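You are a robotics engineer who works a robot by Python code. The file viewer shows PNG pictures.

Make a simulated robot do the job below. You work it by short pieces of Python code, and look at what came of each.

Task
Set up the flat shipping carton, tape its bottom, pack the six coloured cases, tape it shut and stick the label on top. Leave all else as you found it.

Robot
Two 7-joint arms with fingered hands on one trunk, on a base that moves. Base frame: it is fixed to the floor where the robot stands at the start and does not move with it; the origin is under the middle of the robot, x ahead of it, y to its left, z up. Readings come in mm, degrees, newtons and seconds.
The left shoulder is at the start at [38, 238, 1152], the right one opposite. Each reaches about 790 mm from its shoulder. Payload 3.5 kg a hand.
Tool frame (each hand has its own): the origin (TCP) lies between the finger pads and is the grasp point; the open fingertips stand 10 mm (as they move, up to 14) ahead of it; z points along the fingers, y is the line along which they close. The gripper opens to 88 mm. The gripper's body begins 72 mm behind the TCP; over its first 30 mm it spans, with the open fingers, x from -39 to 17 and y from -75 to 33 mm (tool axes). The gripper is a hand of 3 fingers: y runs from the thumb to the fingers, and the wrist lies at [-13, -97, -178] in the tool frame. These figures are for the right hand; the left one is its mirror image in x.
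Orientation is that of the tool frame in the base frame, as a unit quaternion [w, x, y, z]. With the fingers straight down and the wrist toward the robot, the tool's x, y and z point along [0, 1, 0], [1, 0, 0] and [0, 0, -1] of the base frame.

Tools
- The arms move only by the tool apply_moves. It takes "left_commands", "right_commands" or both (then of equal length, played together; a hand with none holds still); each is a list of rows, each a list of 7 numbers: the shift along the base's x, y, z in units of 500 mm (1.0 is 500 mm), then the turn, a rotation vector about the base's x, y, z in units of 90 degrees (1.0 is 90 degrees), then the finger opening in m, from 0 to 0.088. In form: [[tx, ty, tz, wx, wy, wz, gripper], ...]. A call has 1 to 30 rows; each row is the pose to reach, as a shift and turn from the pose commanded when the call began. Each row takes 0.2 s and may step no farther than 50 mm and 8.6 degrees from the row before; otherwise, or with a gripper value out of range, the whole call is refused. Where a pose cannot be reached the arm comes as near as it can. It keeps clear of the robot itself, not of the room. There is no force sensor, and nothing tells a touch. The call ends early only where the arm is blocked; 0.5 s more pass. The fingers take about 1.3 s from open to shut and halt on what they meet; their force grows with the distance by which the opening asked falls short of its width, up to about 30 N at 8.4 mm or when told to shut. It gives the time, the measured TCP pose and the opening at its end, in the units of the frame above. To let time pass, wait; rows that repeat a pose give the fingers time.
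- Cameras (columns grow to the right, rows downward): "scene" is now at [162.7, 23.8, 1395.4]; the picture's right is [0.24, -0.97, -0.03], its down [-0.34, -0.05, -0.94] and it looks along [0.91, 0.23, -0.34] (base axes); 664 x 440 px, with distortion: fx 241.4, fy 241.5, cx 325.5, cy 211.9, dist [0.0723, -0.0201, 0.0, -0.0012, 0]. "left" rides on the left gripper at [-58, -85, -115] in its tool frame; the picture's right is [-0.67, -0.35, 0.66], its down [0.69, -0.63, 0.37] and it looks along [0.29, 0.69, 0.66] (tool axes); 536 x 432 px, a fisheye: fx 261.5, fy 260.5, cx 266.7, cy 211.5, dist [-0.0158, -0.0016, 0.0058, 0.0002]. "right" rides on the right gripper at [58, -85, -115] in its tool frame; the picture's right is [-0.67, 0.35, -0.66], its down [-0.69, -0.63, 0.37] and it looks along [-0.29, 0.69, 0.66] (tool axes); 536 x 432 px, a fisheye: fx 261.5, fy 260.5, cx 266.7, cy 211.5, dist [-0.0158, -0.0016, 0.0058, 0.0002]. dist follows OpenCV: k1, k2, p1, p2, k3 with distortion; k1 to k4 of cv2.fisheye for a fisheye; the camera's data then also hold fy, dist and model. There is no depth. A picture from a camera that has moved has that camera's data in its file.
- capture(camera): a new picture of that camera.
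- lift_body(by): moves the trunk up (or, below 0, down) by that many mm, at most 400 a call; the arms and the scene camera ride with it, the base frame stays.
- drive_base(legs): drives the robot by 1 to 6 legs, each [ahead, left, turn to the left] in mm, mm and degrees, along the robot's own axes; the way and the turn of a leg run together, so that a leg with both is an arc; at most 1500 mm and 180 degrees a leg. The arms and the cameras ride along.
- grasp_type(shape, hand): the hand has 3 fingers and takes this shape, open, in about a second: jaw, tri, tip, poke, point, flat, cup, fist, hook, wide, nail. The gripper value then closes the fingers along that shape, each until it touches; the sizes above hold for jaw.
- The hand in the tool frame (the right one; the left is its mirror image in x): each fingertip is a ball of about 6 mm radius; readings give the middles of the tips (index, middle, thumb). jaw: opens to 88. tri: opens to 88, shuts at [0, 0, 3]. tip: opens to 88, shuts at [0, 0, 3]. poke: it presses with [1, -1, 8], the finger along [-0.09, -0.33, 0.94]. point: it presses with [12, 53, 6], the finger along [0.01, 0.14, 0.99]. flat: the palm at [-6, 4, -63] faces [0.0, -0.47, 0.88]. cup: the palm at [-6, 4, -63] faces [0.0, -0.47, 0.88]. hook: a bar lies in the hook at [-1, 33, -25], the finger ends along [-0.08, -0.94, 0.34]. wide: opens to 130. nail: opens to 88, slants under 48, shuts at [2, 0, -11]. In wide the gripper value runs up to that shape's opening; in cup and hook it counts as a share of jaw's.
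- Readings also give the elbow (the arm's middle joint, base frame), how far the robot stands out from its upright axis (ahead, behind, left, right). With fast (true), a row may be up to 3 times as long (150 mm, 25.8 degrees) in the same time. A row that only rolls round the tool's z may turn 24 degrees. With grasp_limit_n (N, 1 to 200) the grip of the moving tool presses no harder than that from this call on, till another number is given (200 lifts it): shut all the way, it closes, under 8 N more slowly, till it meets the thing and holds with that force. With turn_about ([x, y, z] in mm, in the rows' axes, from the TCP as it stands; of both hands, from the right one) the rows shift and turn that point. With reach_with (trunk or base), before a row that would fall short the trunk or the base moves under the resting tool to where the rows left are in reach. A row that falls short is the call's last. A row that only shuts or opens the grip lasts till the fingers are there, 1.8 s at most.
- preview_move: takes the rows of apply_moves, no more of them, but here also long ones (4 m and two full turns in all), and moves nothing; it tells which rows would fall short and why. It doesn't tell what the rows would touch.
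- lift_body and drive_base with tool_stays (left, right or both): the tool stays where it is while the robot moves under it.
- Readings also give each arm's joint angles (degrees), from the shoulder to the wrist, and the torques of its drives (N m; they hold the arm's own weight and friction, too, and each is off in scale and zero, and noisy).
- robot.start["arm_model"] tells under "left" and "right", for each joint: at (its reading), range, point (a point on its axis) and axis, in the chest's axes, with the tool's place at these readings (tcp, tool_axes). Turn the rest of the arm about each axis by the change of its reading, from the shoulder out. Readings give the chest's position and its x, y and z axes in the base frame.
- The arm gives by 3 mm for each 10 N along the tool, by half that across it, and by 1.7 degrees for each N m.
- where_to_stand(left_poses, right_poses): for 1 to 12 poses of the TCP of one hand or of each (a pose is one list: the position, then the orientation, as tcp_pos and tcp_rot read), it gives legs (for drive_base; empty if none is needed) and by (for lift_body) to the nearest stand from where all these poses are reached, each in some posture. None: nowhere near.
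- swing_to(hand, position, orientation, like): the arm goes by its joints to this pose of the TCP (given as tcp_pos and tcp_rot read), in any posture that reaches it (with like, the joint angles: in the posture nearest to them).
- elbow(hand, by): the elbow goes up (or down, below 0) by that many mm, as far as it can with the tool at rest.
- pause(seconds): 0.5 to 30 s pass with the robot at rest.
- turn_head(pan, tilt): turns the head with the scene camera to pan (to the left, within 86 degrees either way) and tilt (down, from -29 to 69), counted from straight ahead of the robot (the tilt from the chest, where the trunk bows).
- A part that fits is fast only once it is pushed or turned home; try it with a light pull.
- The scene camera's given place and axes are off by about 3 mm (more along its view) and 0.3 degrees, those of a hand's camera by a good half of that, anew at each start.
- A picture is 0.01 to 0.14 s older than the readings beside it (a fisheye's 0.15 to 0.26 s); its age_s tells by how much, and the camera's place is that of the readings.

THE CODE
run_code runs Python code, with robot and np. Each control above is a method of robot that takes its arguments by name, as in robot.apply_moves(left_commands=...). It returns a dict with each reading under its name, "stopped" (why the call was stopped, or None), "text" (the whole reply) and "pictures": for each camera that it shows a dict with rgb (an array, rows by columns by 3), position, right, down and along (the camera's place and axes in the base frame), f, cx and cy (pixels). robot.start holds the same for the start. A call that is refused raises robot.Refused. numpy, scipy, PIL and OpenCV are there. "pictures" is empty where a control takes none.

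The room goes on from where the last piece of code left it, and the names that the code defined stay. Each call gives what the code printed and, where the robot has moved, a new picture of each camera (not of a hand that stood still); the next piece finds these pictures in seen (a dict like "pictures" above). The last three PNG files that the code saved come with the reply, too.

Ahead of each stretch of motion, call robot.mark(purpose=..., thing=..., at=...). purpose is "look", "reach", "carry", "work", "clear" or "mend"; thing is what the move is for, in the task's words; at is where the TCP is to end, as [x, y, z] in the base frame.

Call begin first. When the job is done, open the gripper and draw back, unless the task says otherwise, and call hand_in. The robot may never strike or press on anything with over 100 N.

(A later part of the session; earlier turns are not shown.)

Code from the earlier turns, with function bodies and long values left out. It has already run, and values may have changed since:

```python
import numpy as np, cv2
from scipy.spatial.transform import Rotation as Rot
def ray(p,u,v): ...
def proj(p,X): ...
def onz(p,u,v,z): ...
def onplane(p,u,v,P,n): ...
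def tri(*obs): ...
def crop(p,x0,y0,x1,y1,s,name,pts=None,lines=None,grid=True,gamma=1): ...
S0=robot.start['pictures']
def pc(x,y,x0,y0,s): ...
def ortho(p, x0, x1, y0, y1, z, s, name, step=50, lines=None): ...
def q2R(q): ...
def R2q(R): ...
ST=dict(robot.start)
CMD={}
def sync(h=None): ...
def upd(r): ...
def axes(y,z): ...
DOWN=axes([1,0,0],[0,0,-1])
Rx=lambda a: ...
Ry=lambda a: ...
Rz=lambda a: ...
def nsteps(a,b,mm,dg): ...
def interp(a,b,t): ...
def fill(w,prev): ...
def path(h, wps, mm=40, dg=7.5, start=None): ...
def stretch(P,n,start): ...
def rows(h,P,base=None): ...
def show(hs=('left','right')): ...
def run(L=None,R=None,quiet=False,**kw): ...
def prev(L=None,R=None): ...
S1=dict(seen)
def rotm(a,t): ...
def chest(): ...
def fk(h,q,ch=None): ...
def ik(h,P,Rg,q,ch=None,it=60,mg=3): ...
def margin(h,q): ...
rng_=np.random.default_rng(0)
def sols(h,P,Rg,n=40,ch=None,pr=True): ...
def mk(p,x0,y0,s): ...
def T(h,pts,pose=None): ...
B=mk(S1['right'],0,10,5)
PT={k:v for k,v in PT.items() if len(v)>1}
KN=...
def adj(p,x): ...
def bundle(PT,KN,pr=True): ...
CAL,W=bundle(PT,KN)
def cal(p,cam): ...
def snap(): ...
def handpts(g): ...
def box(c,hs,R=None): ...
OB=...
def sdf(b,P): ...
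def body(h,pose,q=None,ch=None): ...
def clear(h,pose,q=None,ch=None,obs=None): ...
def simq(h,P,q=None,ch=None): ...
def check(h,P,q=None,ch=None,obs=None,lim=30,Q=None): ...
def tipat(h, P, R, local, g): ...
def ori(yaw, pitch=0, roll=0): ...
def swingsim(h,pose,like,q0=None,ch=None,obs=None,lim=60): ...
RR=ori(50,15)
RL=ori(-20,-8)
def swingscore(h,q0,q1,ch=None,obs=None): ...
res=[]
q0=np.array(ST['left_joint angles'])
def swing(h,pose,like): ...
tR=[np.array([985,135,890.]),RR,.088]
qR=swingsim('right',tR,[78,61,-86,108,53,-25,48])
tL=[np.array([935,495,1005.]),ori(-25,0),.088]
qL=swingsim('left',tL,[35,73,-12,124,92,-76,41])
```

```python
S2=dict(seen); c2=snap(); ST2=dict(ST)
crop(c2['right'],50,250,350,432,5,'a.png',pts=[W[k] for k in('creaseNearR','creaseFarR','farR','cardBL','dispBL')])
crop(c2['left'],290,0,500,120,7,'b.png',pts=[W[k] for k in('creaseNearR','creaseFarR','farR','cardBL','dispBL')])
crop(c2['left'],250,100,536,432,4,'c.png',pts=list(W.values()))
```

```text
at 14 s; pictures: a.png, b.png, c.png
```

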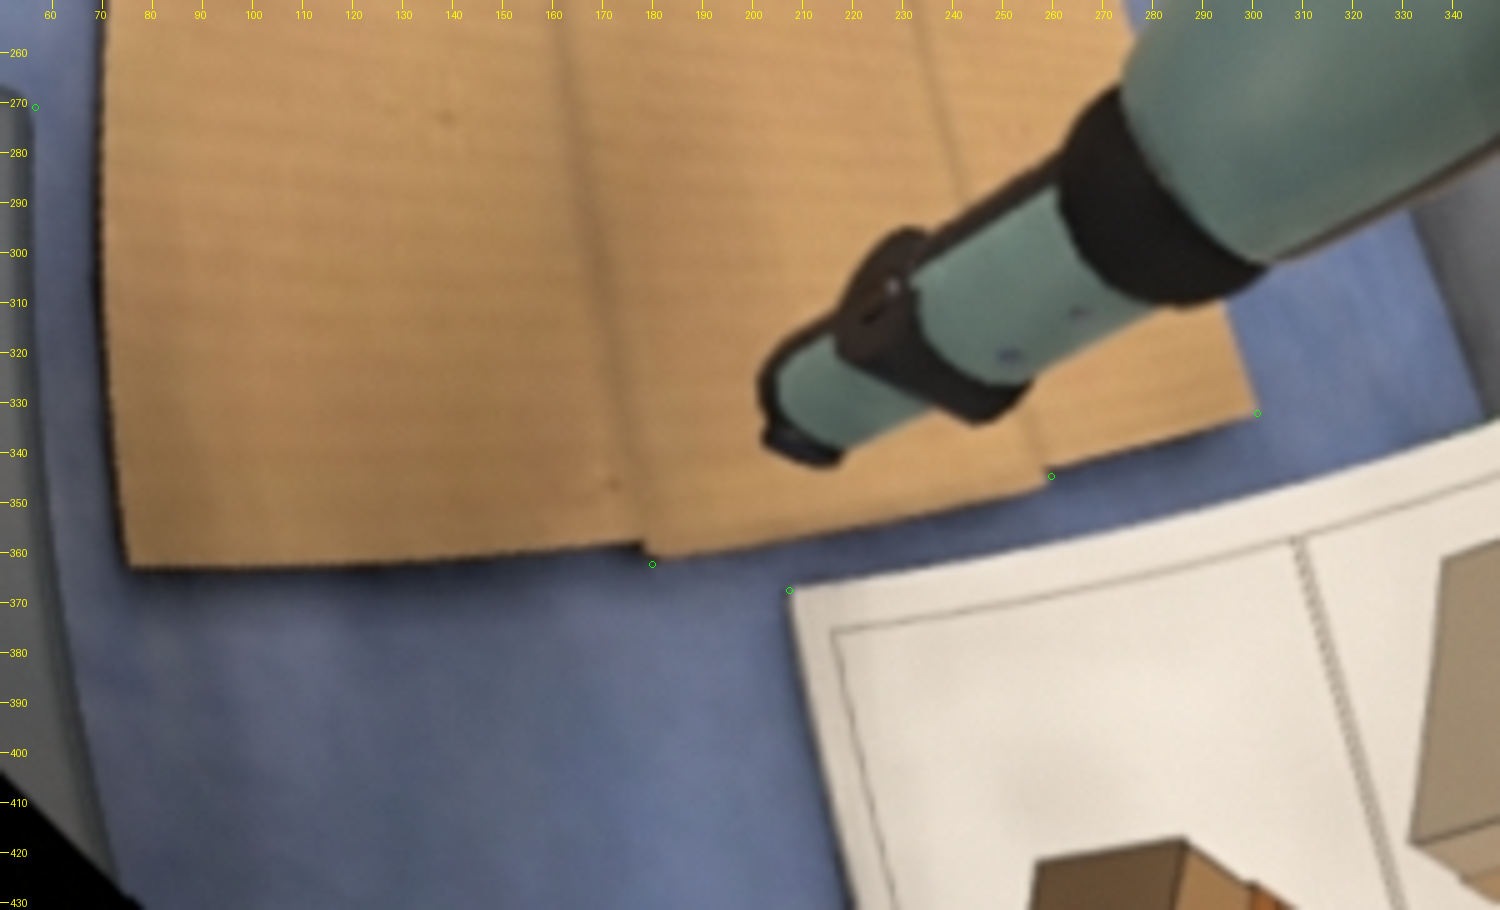

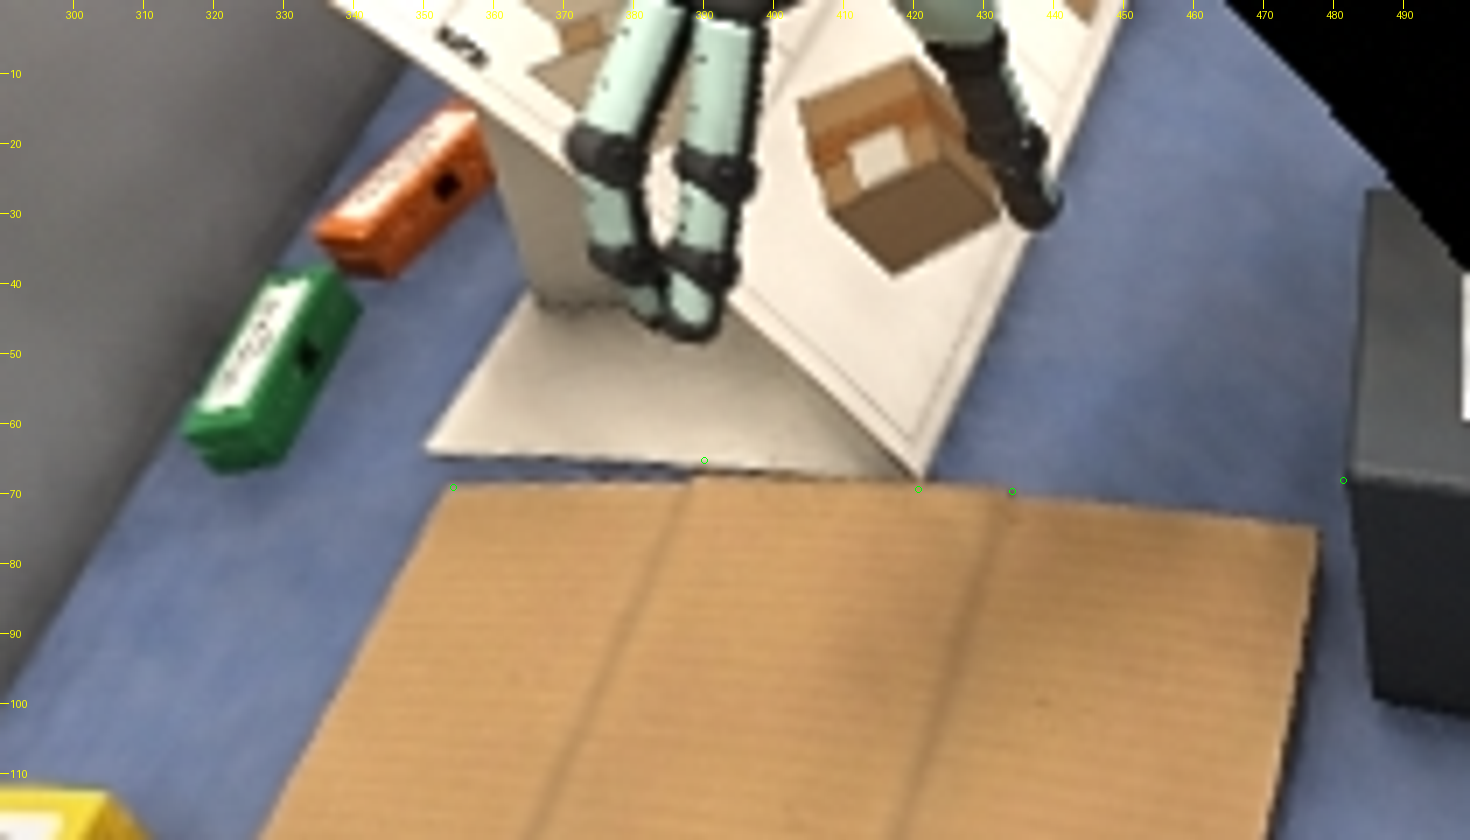

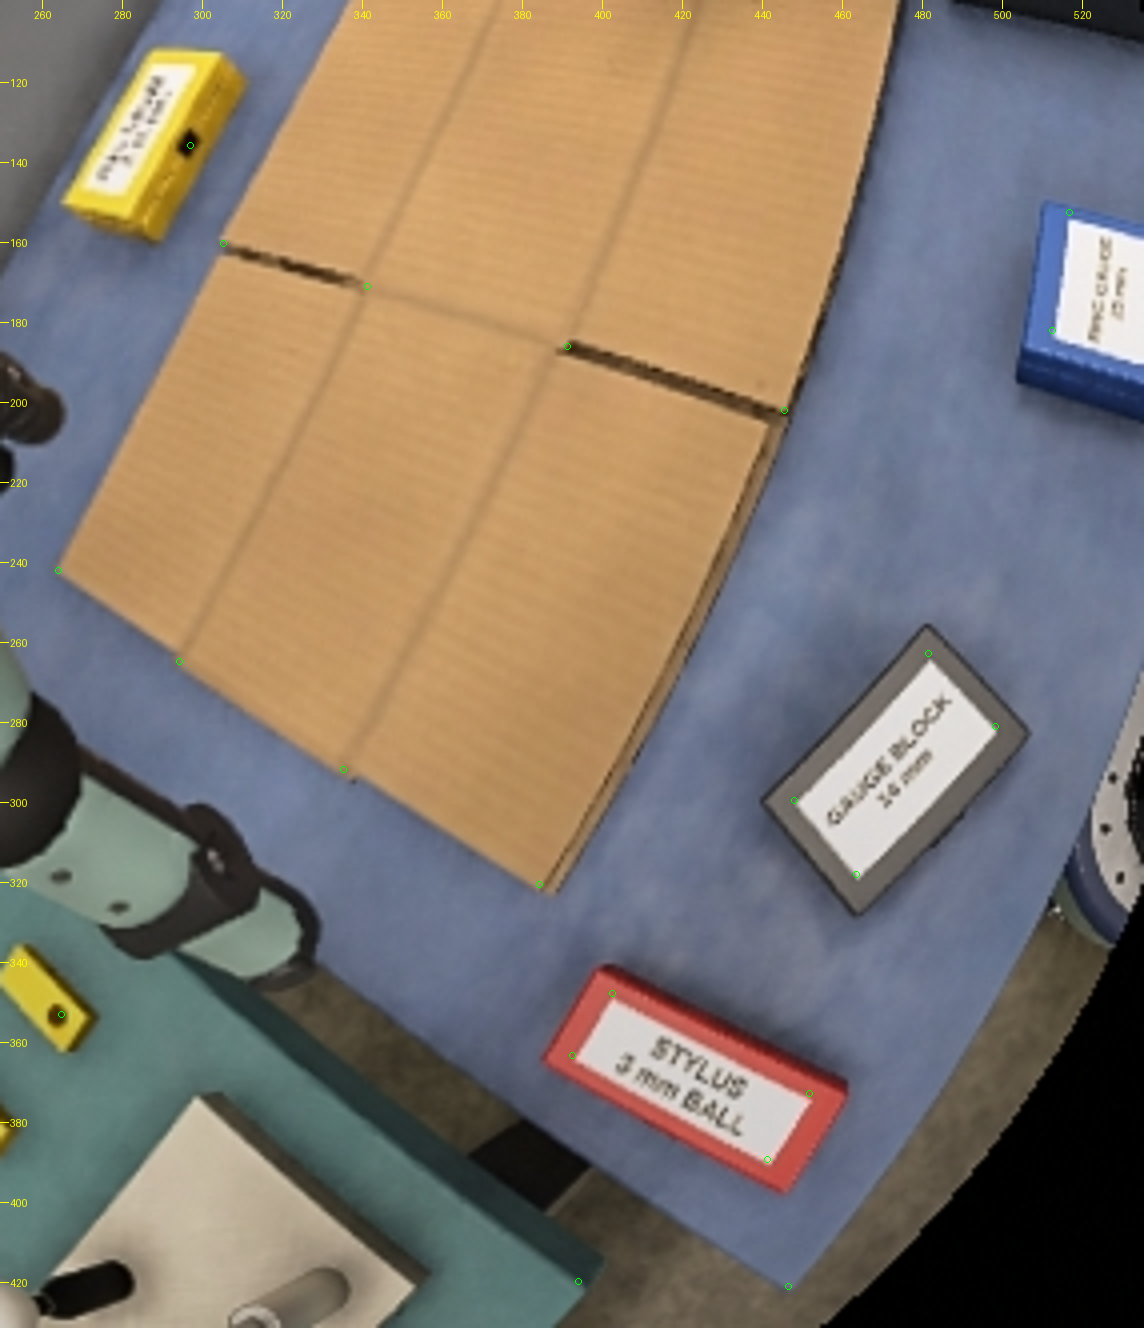

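```python
D1=mk(S2['right'],50,250,5);D2=mk(S2['left'],290,0,7);D3=mk(S2['left'],250,100,4)
PT['creaseNearR']+=[D1(645,558),D2(1008,487)];PT['creaseFarR']+=[D1(1051,486),D2(693,478)];PT['farR']+=[D1(1260,413),D2(447,487)]
PT['cardBL']+=[D1(789,590),D2(922,482)];PT['nearR']=[D1(127,567),D2(1317,526),B(793,1183)]
PT['dispBL']+=[D2(1346,476)]
PT['farL']+=[D3(58,571)];PT['nearL']+=[D3(541,889)];PT['tabFL']+=[D3(791,1290)];PT['yellatch']+=[D3(188,143)];PT['slotNearIn']+=[D3(558,346)];PT['slotFarIn']+=[D3(361,285)]
PT['redL1']+=[D3(572,1060)];PT['redL2']+=[D3(613,996)];PT['redL3']+=[D3(811,1097)];PT['redL4']+=[D3(771,1165)]
PT['blk1']+=[D3(794,801)];PT['blk2']+=[D3(931,658)];PT['blk3']+=[D3(996,727)];PT['blk4']+=[D3(858,879)];PT['blu1']+=[D3(1055,335)];PT['blu2']+=[D3(1070,220)]
CAL,W=bundle(PT,KN)
for k in('creaseNearR','creaseFarR','farR','nearR','nearL','farL','creaseNearL','creaseFarL','slotNearIn','slotFarIn','cardBL','tabFL','dispBL','redL1','redL3','blk1','blk3','blu1','blu2'): print(k,W[k])
def recal(S): return {k:cal(v,k) for k,v in S.items()}
c0,c1,c2=recal(S0),recal(S1),recal(S2)
E2=mk(c2['left'],290,0,7)
print('foot',onz(*E2(425,449),763),'green',[onz(*E2(*u),z) for u,z in(((183,428),788),((228,436),788),((275,271),788),((328,265),788),((272,465),760),((360,310),760))])
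print('orange',[onz(*E2(*u),z) for u,z in(((315,232),788),((368,240),788),((455,100),788),((388,279),760))])
```

```text
[[ 0.13  5.36 -2.93 -0.04 -0.19  0.07]
 [-0.32 -0.17  0.01  0.05  0.11 -0.24]
 [ 0.96  2.24  1.59  0.07  0.04  0.01]]
[[-0.1   0.02  0.09  0.   -0.01  0.  ]
 [ 0.2  -0.04  0.09 -0.    0.02  0.04]
 [-0.15 -0.01 -0.18  0.01 -0.03 -0.03]
 [-0.28 -0.06 -1.18  0.02 -0.02 -0.03]
 [-0.26  0.11 -0.67 -0.    0.02 -0.04]
 [ 0.33 -0.14  0.93  0.01  0.04  0.02]
 [ 0.11  0.27 -0.16 -0.01 -0.01  0.  ]
 [ 0.28  0.55  1.25  0.    0.01 -0.01]]
rms 0.7481902642035213
creaseNearR [989.7  86.8 777.2]
creaseFarR [1093.5   83.1  776.9]
farR [1182.3   84.2  777.7]
nearR [902.3  93.3 779.5]
nearL [921.4 524.5 768.9]
farL [1193.2  515.   771.4]
creaseNearL [1010.7  524.5  769.8]
creaseFarL [1104.4  521.7  769.6]
slotNearIn [1001.1  346.   775.3]
slotFarIn [1099.9  342.5  776.9]
cardBL [1022.8   75.7  768.6]
tabFL [766.5 597.9 760.7]
dispBL [884.8 140.3 834.8]
redL1 [877.2 563.8 783.7]
redL3 [803.3 538.4 778.3]
blk1 [855.6 463.7 787.6]
blk3 [804.4 420.2 786.5]
blu1 [821.8 298.6 791.7]
blu2 [822.3 253.5 790.4]
foot [1217.4   43.8  763. ] green [array([1314.7,   44.2,  788. ]), array([1287.3,   53.5,  788. ]), array([1316.8,  -57.3,  788. ]), array([1287.8,  -53.9,  788. ]), array([1292. ,   40.2,  760. ]), array([1291.7,  -58.1,  760. ])]
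orange [array([1307.2,  -82.7,  788. ]), array([1273.6,  -67.7,  788. ]), array([1271. , -176.5,  788. ]), array([1285.9,  -78.7,  760. ])]
at 14 s; pictures: none, as the robot has not moved
```

```python
TZ=760.5
OB['table']=box([1068,0,TZ-20],[305,598,20])
def pv(L=None,R=None,**kw):
    a={}
    if L and R:
        n=max(len(L),len(R)); L=stretch(L,n,CMD['left']); R=stretch(R,n,CMD['right'])
    n=len(L or R); idx=np.unique(np.round(np.linspace(0,n-1,min(n,30))).astype(int))
    if L: a['left_commands']=rows('left',[L[i] for i in idx])
    if R: a['right_commands']=rows('right',[R[i] for i in idx])
    t=robot.preview_move(**a)['text']; return t
def go(L=None,R=None,**kw):
    t=pv(L,R)
    if 'fall short' in t and 'no row' not in t.lower():
        print(t); raise RuntimeError('preview falls short')
    return run(L,R,**kw)
def mark(purpose,thing,at): robot.mark(purpose=purpose,thing=thing,at=[float(round(x,1)) for x in at])
TH=[0,-49.5,1]; IX=[5.4,48.7,2.1]
RR=ori(50,15); RL=ori(-20,-8)
gR=tipat('right',[1000,75,TZ+8],RR,TH,.088); gL=tipat('left',[1028,535,TZ+8.5],RL,IX,.088)
up=lambda p,d:[p[0]+np.array(d,float),p[1],p[2]]
PR=path('right',[up(gR,[-8,0,55])+[20],up(gR,[0,0,15])+[14],gR+[8]])
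PL=path('left',[up(gL,[-12,-8,80])+[35],up(gL,[0,0,20])+[25],gL+[10]])
check('right',PR);check('left',PL)
print(pv(PL,PR))
```

```text
right n 9 ik err 0.001 @ 6 margin 39 qend [  77.   52. -101.   84.   60.   -1.   28.]
  clear: {'table': (0, 'thumb', 8), 'disp': (22, 'cam', 8), 'card': (16, 'thumb', 8)}
left n 10 ik err 0.001 @ 9 margin 27 qend [ 35.  56. -32.  89.  76. -68.  26.]
  clear: {'table': (1, 'mid', 9), 'pegs': (23, 'ring', 9)}
every row is in reach
left fingertips at the last pose, as now bent (base frame): [[1028.0, 535.0, 769.0], [1034.0, 548.0, 768.0], [938.0, 573.0, 784.0]]
right fingertips at the last pose, as now bent (base frame): [[1058.0, 151.0, 793.0], [1069.0, 143.0, 792.0], [1000.0, 75.0, 768.0]]
at 14 s; pictures: scene
```

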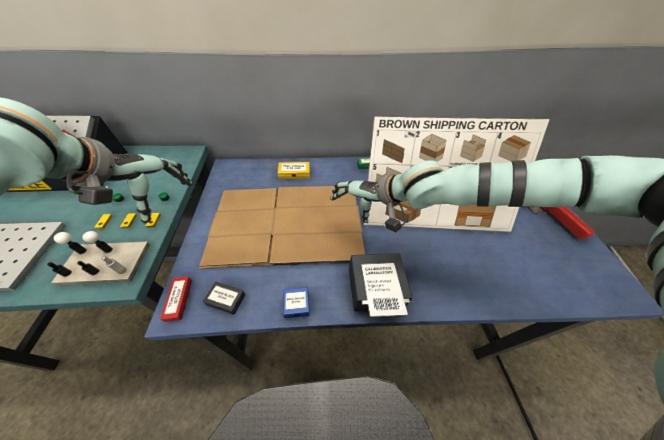

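```python
mark('reach','flat shipping carton',gR[0])
r=go(PL,PR)
def tips(h): return q2R(ST[h+'_tcp_rot']).apply(np.array(ST[h+'_fingertips']))+ST[h+'_tcp_pos']
print(tips('left'),tips('right'),ST['left_fingertips'],ST['right_fingertips'])
c=snap()
crop(c['right'],130,250,330,400,6,'a.png'); crop(c['left'],190,140,350,280,7,'b.png')
```

```text
left pos [983.7 557.9 776.9] err [-1.1  1.4 -1. ] [-0.  -0.2  0.2] w 88.2 q [ 34.8  56.2 -32.5  89.9  75.7 -67.9  26.8] elbow [652.  700.3 998.5]
right pos [1029.1  111.   780.9] err [-1.5 -0.4 -1.4] [-0.1  0.1  0.1] w 87.7 q [  76.9   52.6 -100.    84.3   59.9   -1.6   27. ] elbow [ 779.7 -163.8 1103.8]
base [455.0, 233.8, 0.7] chest [470.4, 233.9, 1148.4] t 16.8
[[1027.   536.6  768.2]
 [1034.2  549.7  767. ]
 [ 936.1  573.8  782.6]] [[1055.9  151.3  791.7]
 [1067.5  143.6  791. ]
 [ 998.9   74.5  767.6]] [[-5.4, 48.7, 2.1], [9.4, 51.2, 3.0], [-1.1, -50.5, 1.2]] [[5.3, 49.3, 1.9], [-8.6, 50.6, 3.0], [-0.2, -49.2, 0.7]]
at 17 s; pictures: scene, right, left, a.png, b.png
```

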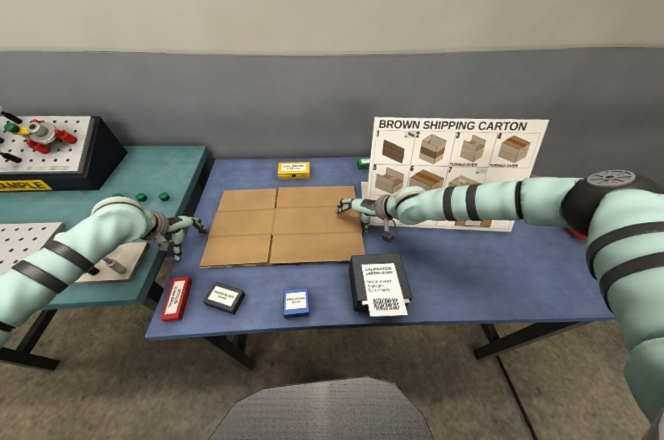

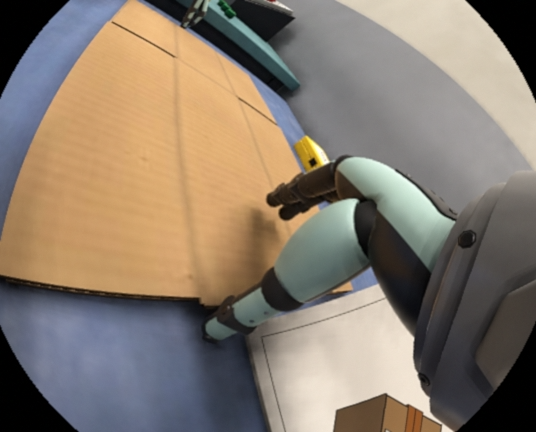

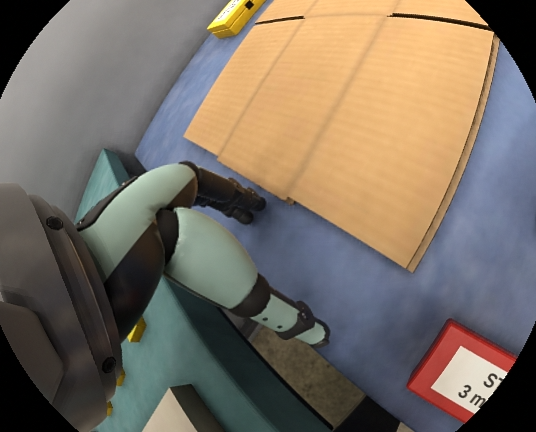

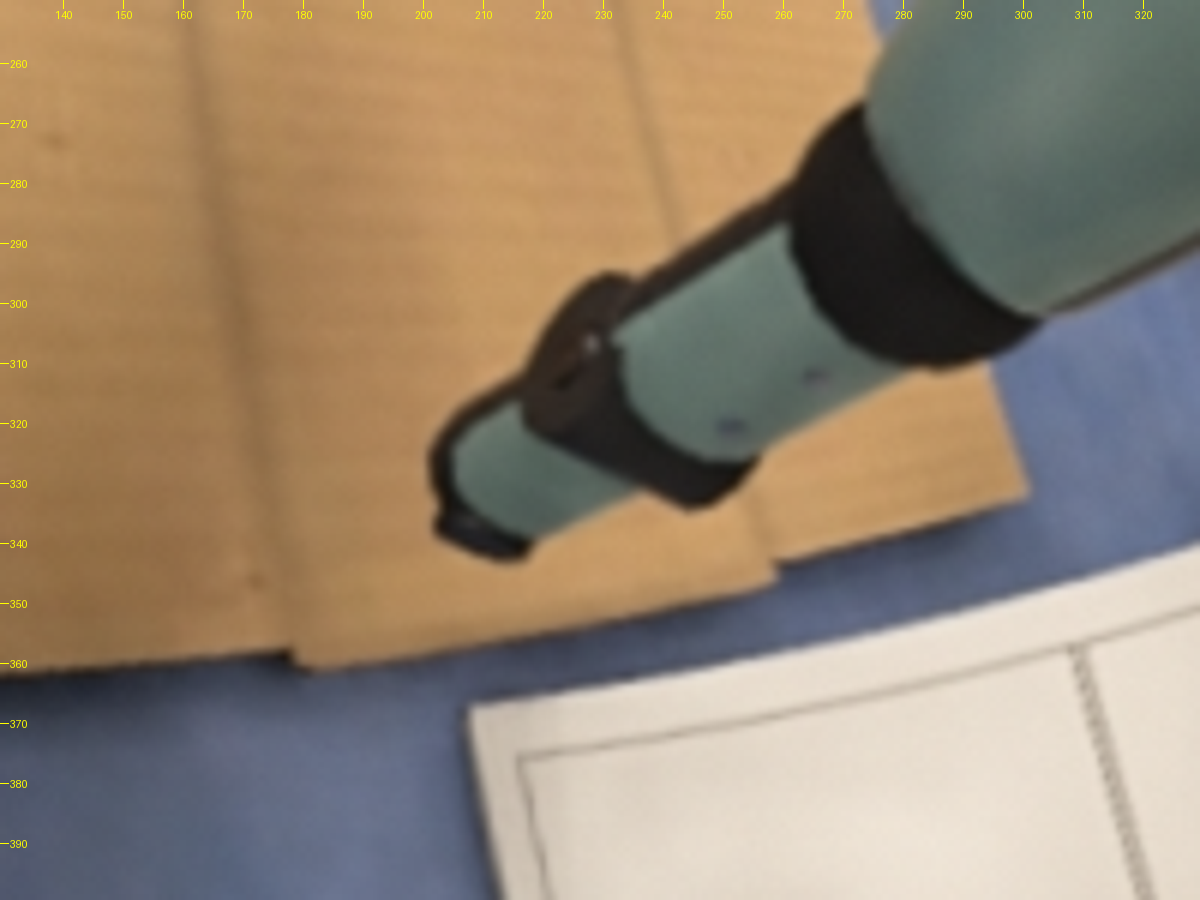

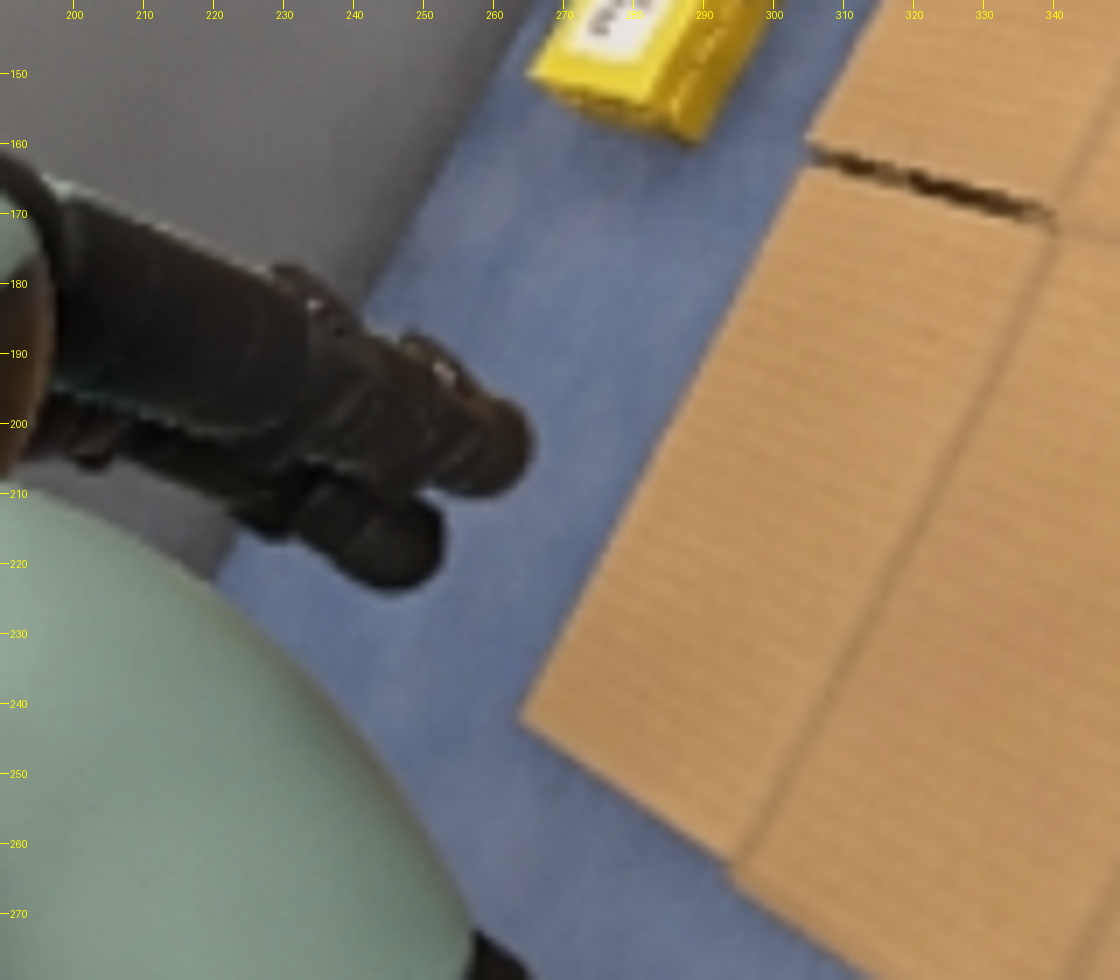

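```python
PICS={}
def upd(r):
    for k,v in r.items():
        if k not in('pictures','text'): ST[k]=v
    for k,v in r.get('pictures',{}).items(): PICS[k]=v
    return r
def cap(cam):
    r=robot.capture(camera=cam); return cal(r['pictures'][cam],cam)
def fresh(): return {k:cap(k) for k in('scene','left','right')}
c=snap()
crop(c['right'],130,250,330,400,6,'a.png',gamma=.7,pts=[W['creaseNearR'],W['cardBL'],tips('right')[2]]); crop(c['left'],190,140,350,280,7,'b.png',gamma=.7,pts=[W['creaseNearL'],W['creaseFarL'],*tips('left')])
crop(c['scene'],430,115,560,200,10,'c.png')
```

```text
at 17 s; pictures: a.png, b.png, c.png
```

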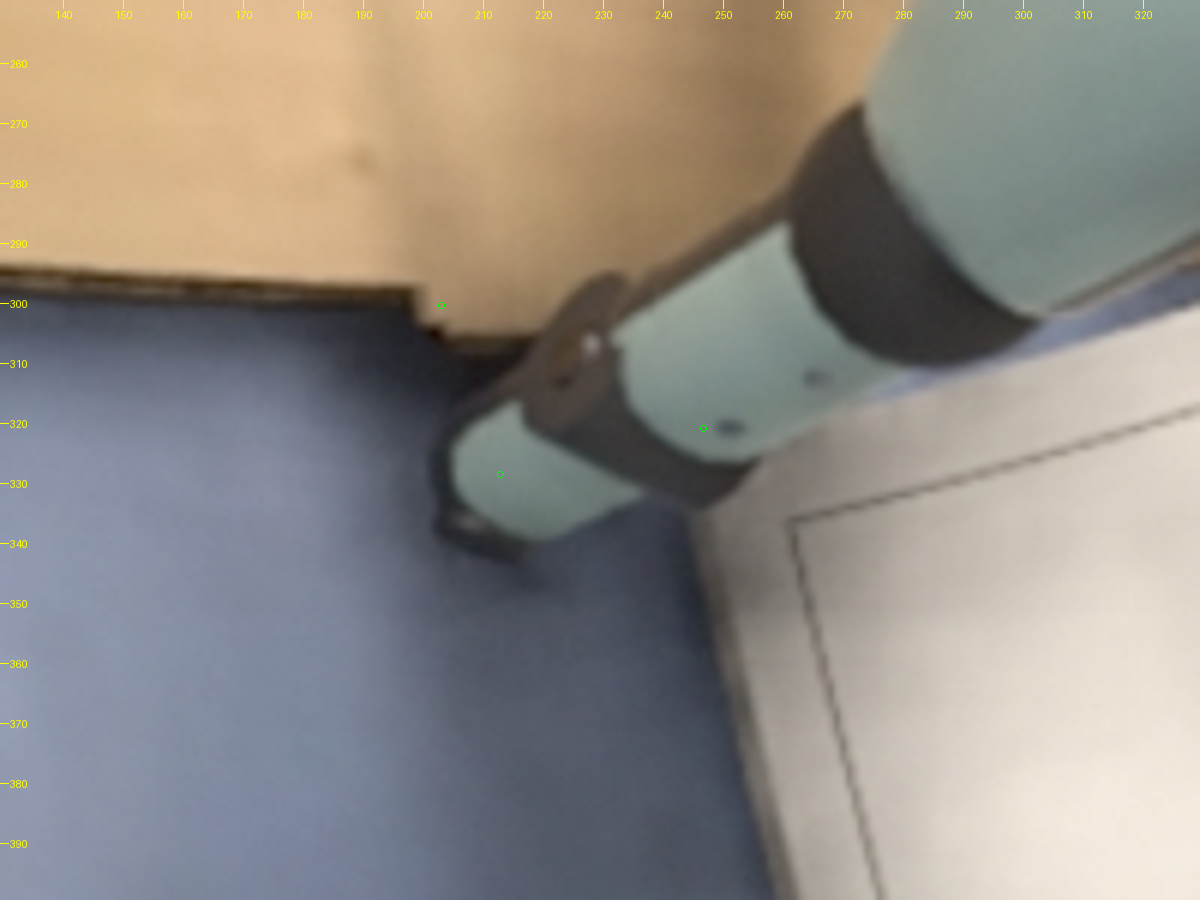

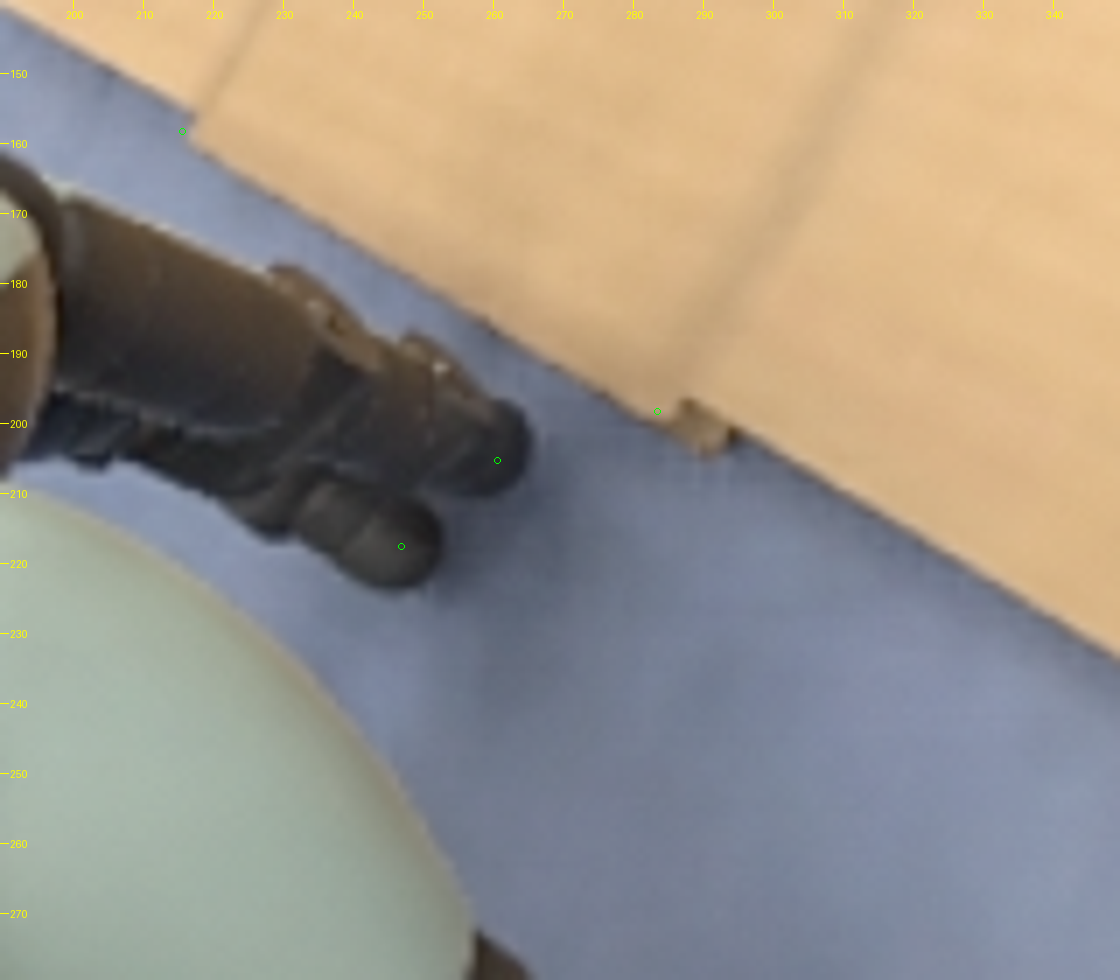

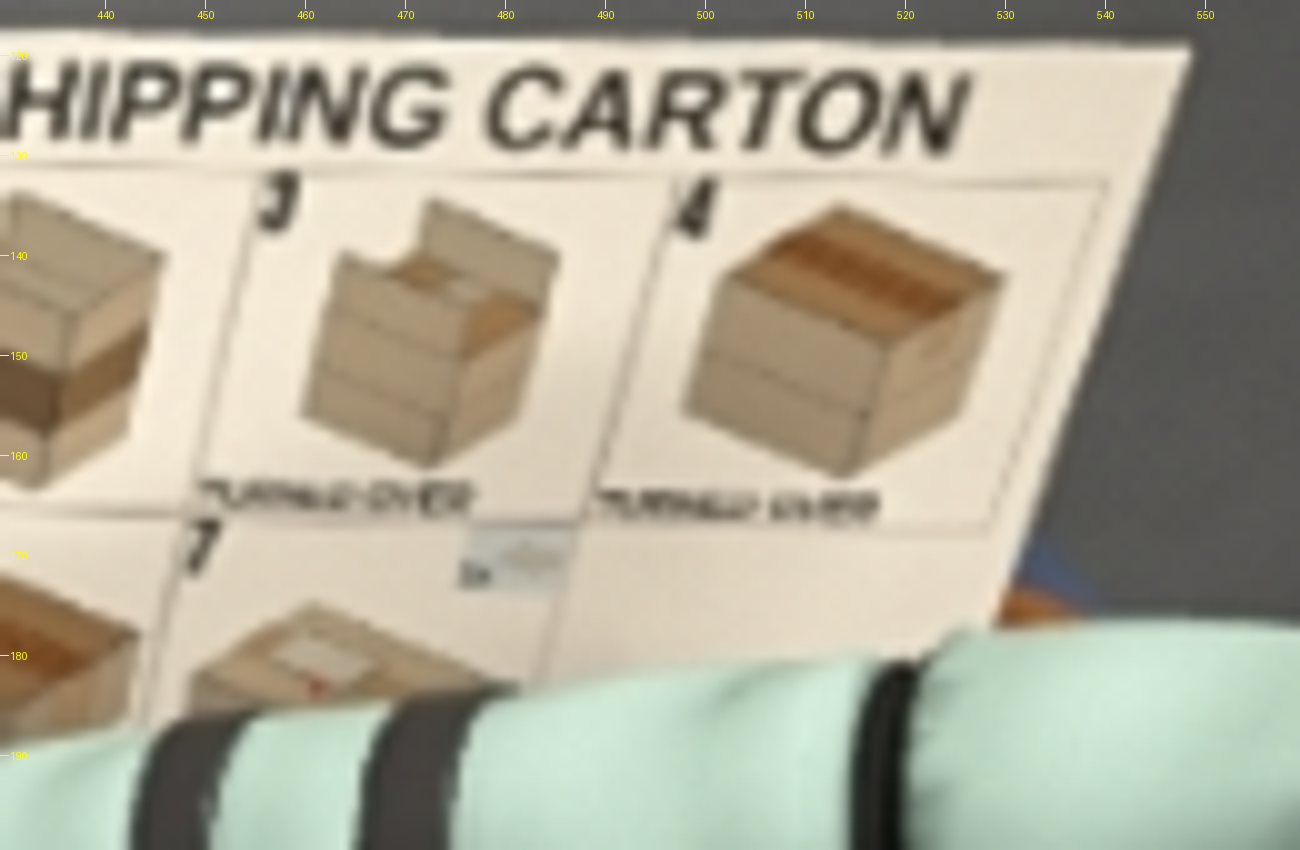

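```python
Wd=179.; th0=np.radians(4)
def openpose(th,shift=0,pre=0):
    t=np.radians(th)
    bR=[1004+0.025*Wd*(1-np.cos(t)),80.5+Wd*(np.cos(th0)-np.cos(t))-shift+pre,TZ+8.5+(Wd-3)*(np.sin(t)-np.sin(th0))]
    bL=[1028,526-shift,TZ+8.5]
    return tipat('left',bL,RL,IX,.088),tipat('right',bR,RR,TH,.088)
ths=[4,4,6,9,13,18,24,30]
PL=[openpose(t,0)[0] for t in ths]; PR=[openpose(t,0,min(2,(t-4)*.3))[1] for t in ths]
PL[0]=interp(CMD['left'],PL[0],.6); PR[0]=interp(CMD['right'],PR[0],.6)
mark('work','flat shipping carton',PR[-1][0])
r=go(PL,PR); print(ST['left_fingertips'],ST['right_fingertips'])
```

```text
left pos [984.1 551.6 777.6] err [-0.7  4.1 -0.3] [ 0.4 -0.2  0.6] w 87.3 q [ 35.3  55.6 -33.1  90.6  74.4 -68.8  29.1] elbow [657.5 696.8 998.8]
right pos [1033.9  138.4  858.8] err [-1.3 -4.1  0.3] [-0.5 -0.   0.3] w 87.7 q [  87.1   55.6 -100.5   92.6   65.6   -9.9   32.5] elbow [ 787.2 -159.5 1155.5]
base [454.9, 233.8, 0.7] chest [470.1, 233.7, 1148.4] t 18.9
[[-2.5, 46.4, 3.3], [9.4, 51.2, 3.0], [-1.1, -50.5, 1.2]] [[5.3, 49.3, 1.9], [-8.6, 50.6, 3.0], [-4.6, -56.2, -1.2]]
at 19 s; pictures: scene, right, left
```

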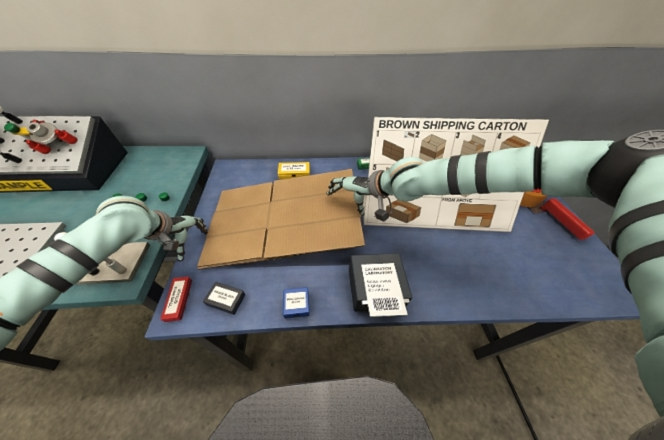

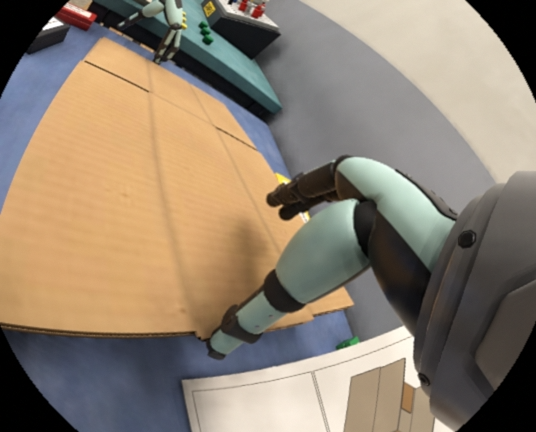

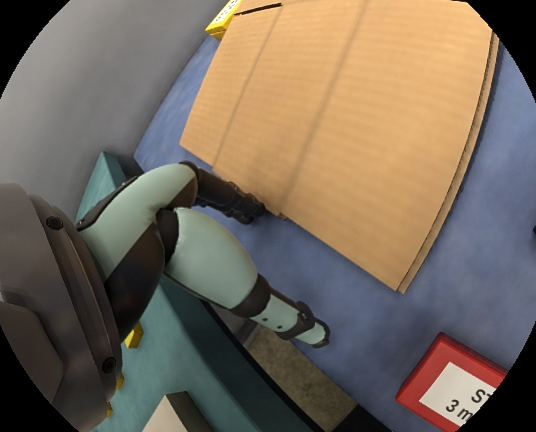

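```python
c=snap()
print(ST['left_joint torques'],ST['right_joint torques'])
crop(c['scene'],185,155,385,280,7,'a.png'); crop(c['right'],0,250,380,400,4,'b.png',gamma=.8); crop(c['left'],170,0,536,310,4,'c.png',gamma=.8)
```

```text
[10.69, 3.13, 3.93, 5.99, 1.55, 1.29, 0.01] [18.57, -0.17, 7.74, 1.97, 0.38, 2.76, 0.7]
at 19 s; pictures: a.png, b.png, c.png
```

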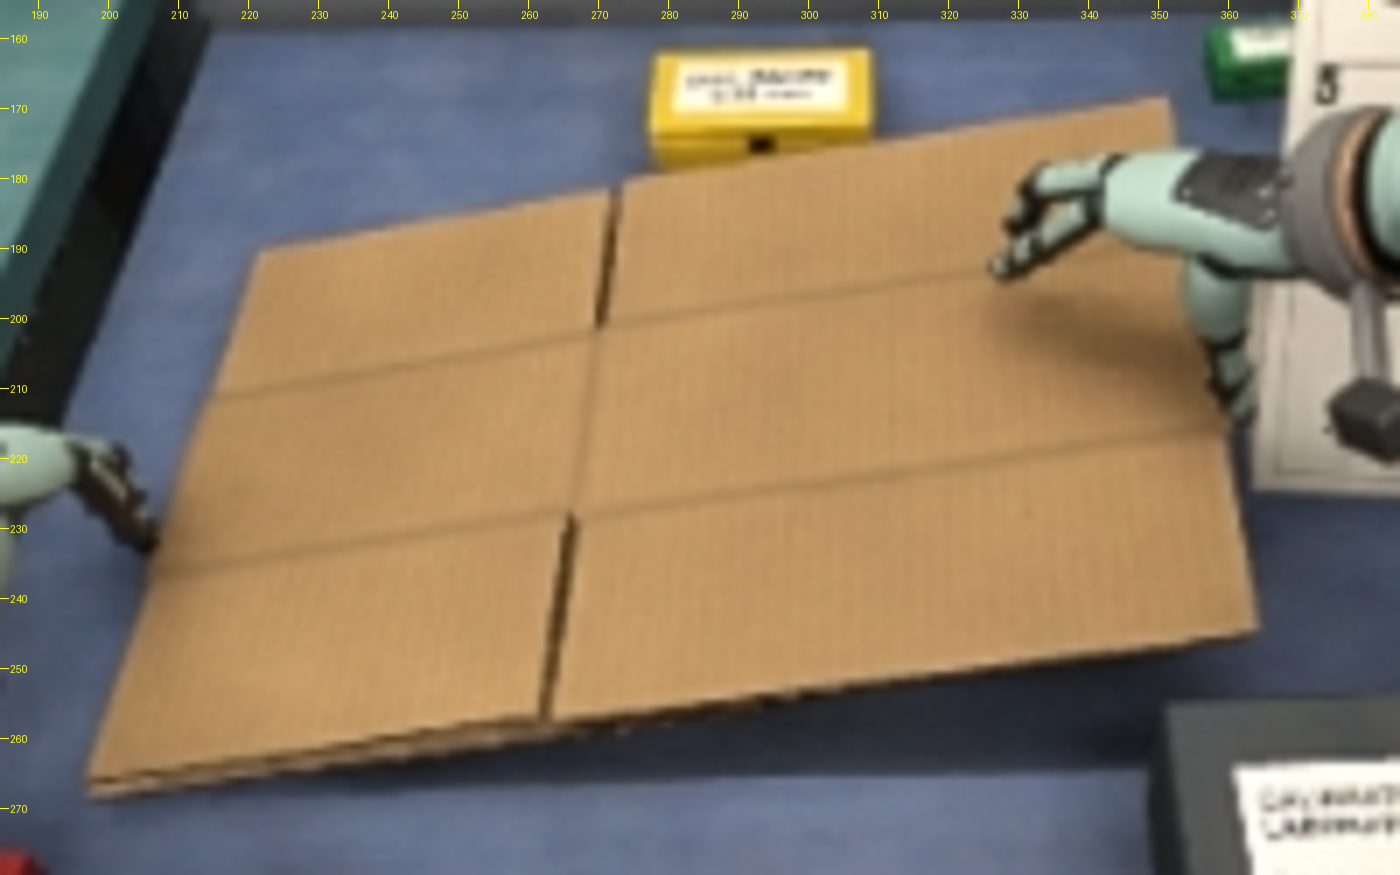

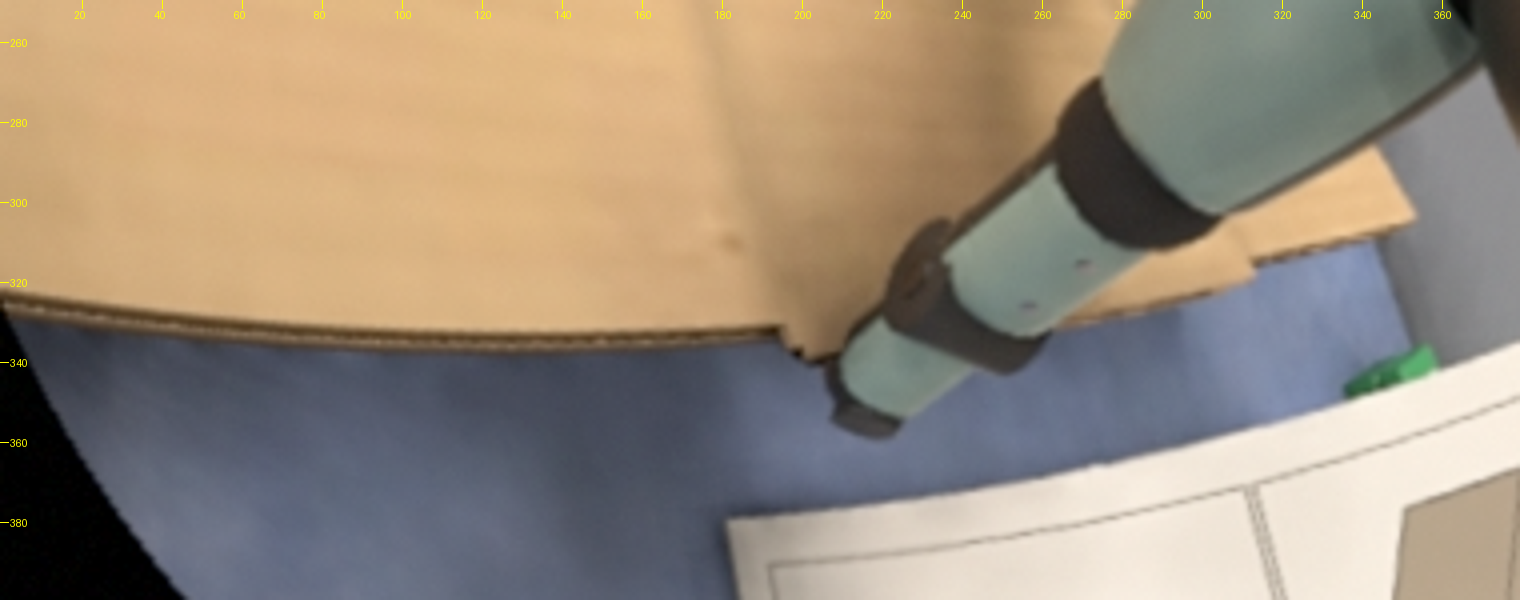

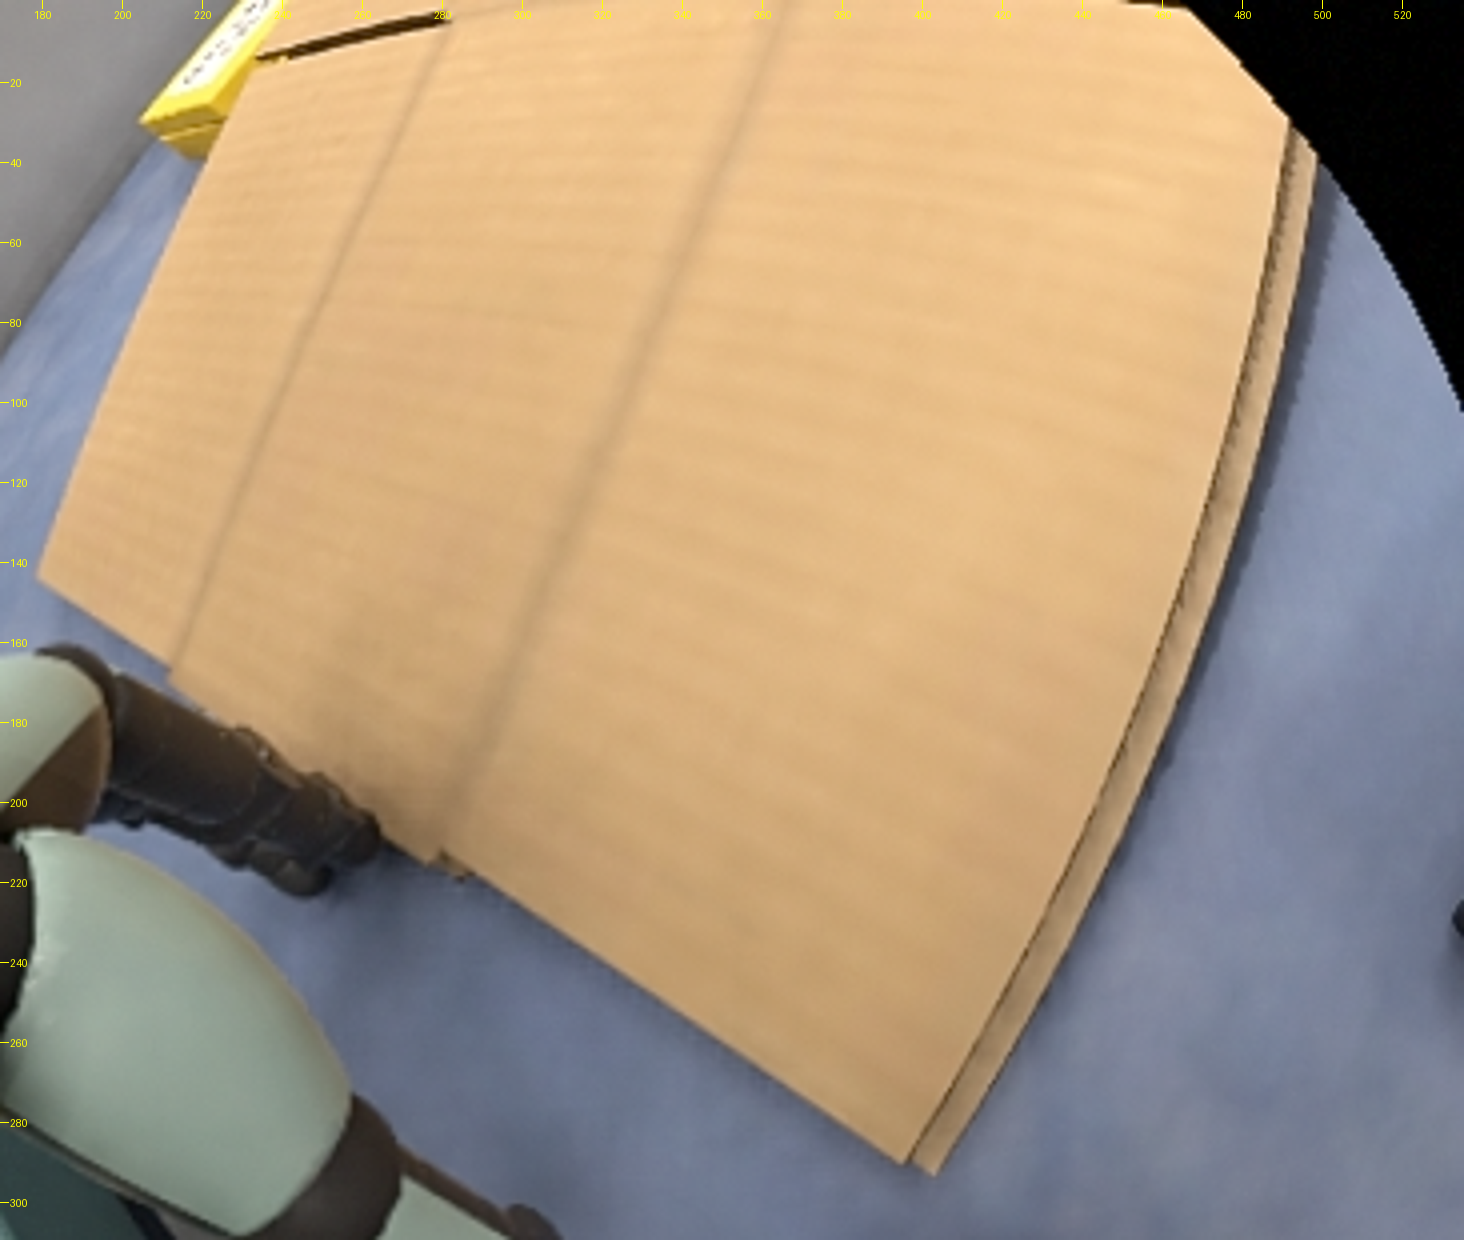

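```python
c3=c
crop(c['right'],60,20,260,180,6,'a.png',gamma=.8); crop(c['left'],200,0,400,60,7,'b.png',gamma=.8)
def wrenchJ(h,P):
    p,R,pts,axs=fk(h,ST[h+'_joint angles']); return np.cross(axs,P-pts)/1000
print(np.array2string(wrenchJ('left',tips('left')[0]),precision=3)); print(np.array2string(wrenchJ('right',tips('right')[2]),precision=3))
print(tips('left'),tips('right'))
```

```text
[[ 0.397 -0.165  0.494]
 [ 0.034  0.556  0.138]
 [ 0.268  0.104  0.378]
 [-0.046 -0.384  0.195]
 [-0.093 -0.174 -0.006]
 [ 0.115 -0.144  0.096]
 [ 0.012 -0.     0.007]]
[[ 0.275  0.159  0.474]
 [ 0.182 -0.499  0.122]
 [ 0.184  0.267  0.358]
 [-0.351  0.272 -0.02 ]
 [-0.079  0.054 -0.001]
 [-0.014  0.165  0.067]
 [-0.055  0.051  0.005]]
[[1026.2  534.2  767.9]
 [1034.7  543.9  767.6]
 [ 936.4  567.2  783.4]] [[1060.5  178.9  869.4]
 [1072.2  171.2  868.8]
 [1002.6   93.3  845.8]]
at 19 s; pictures: a.png, b.png
```

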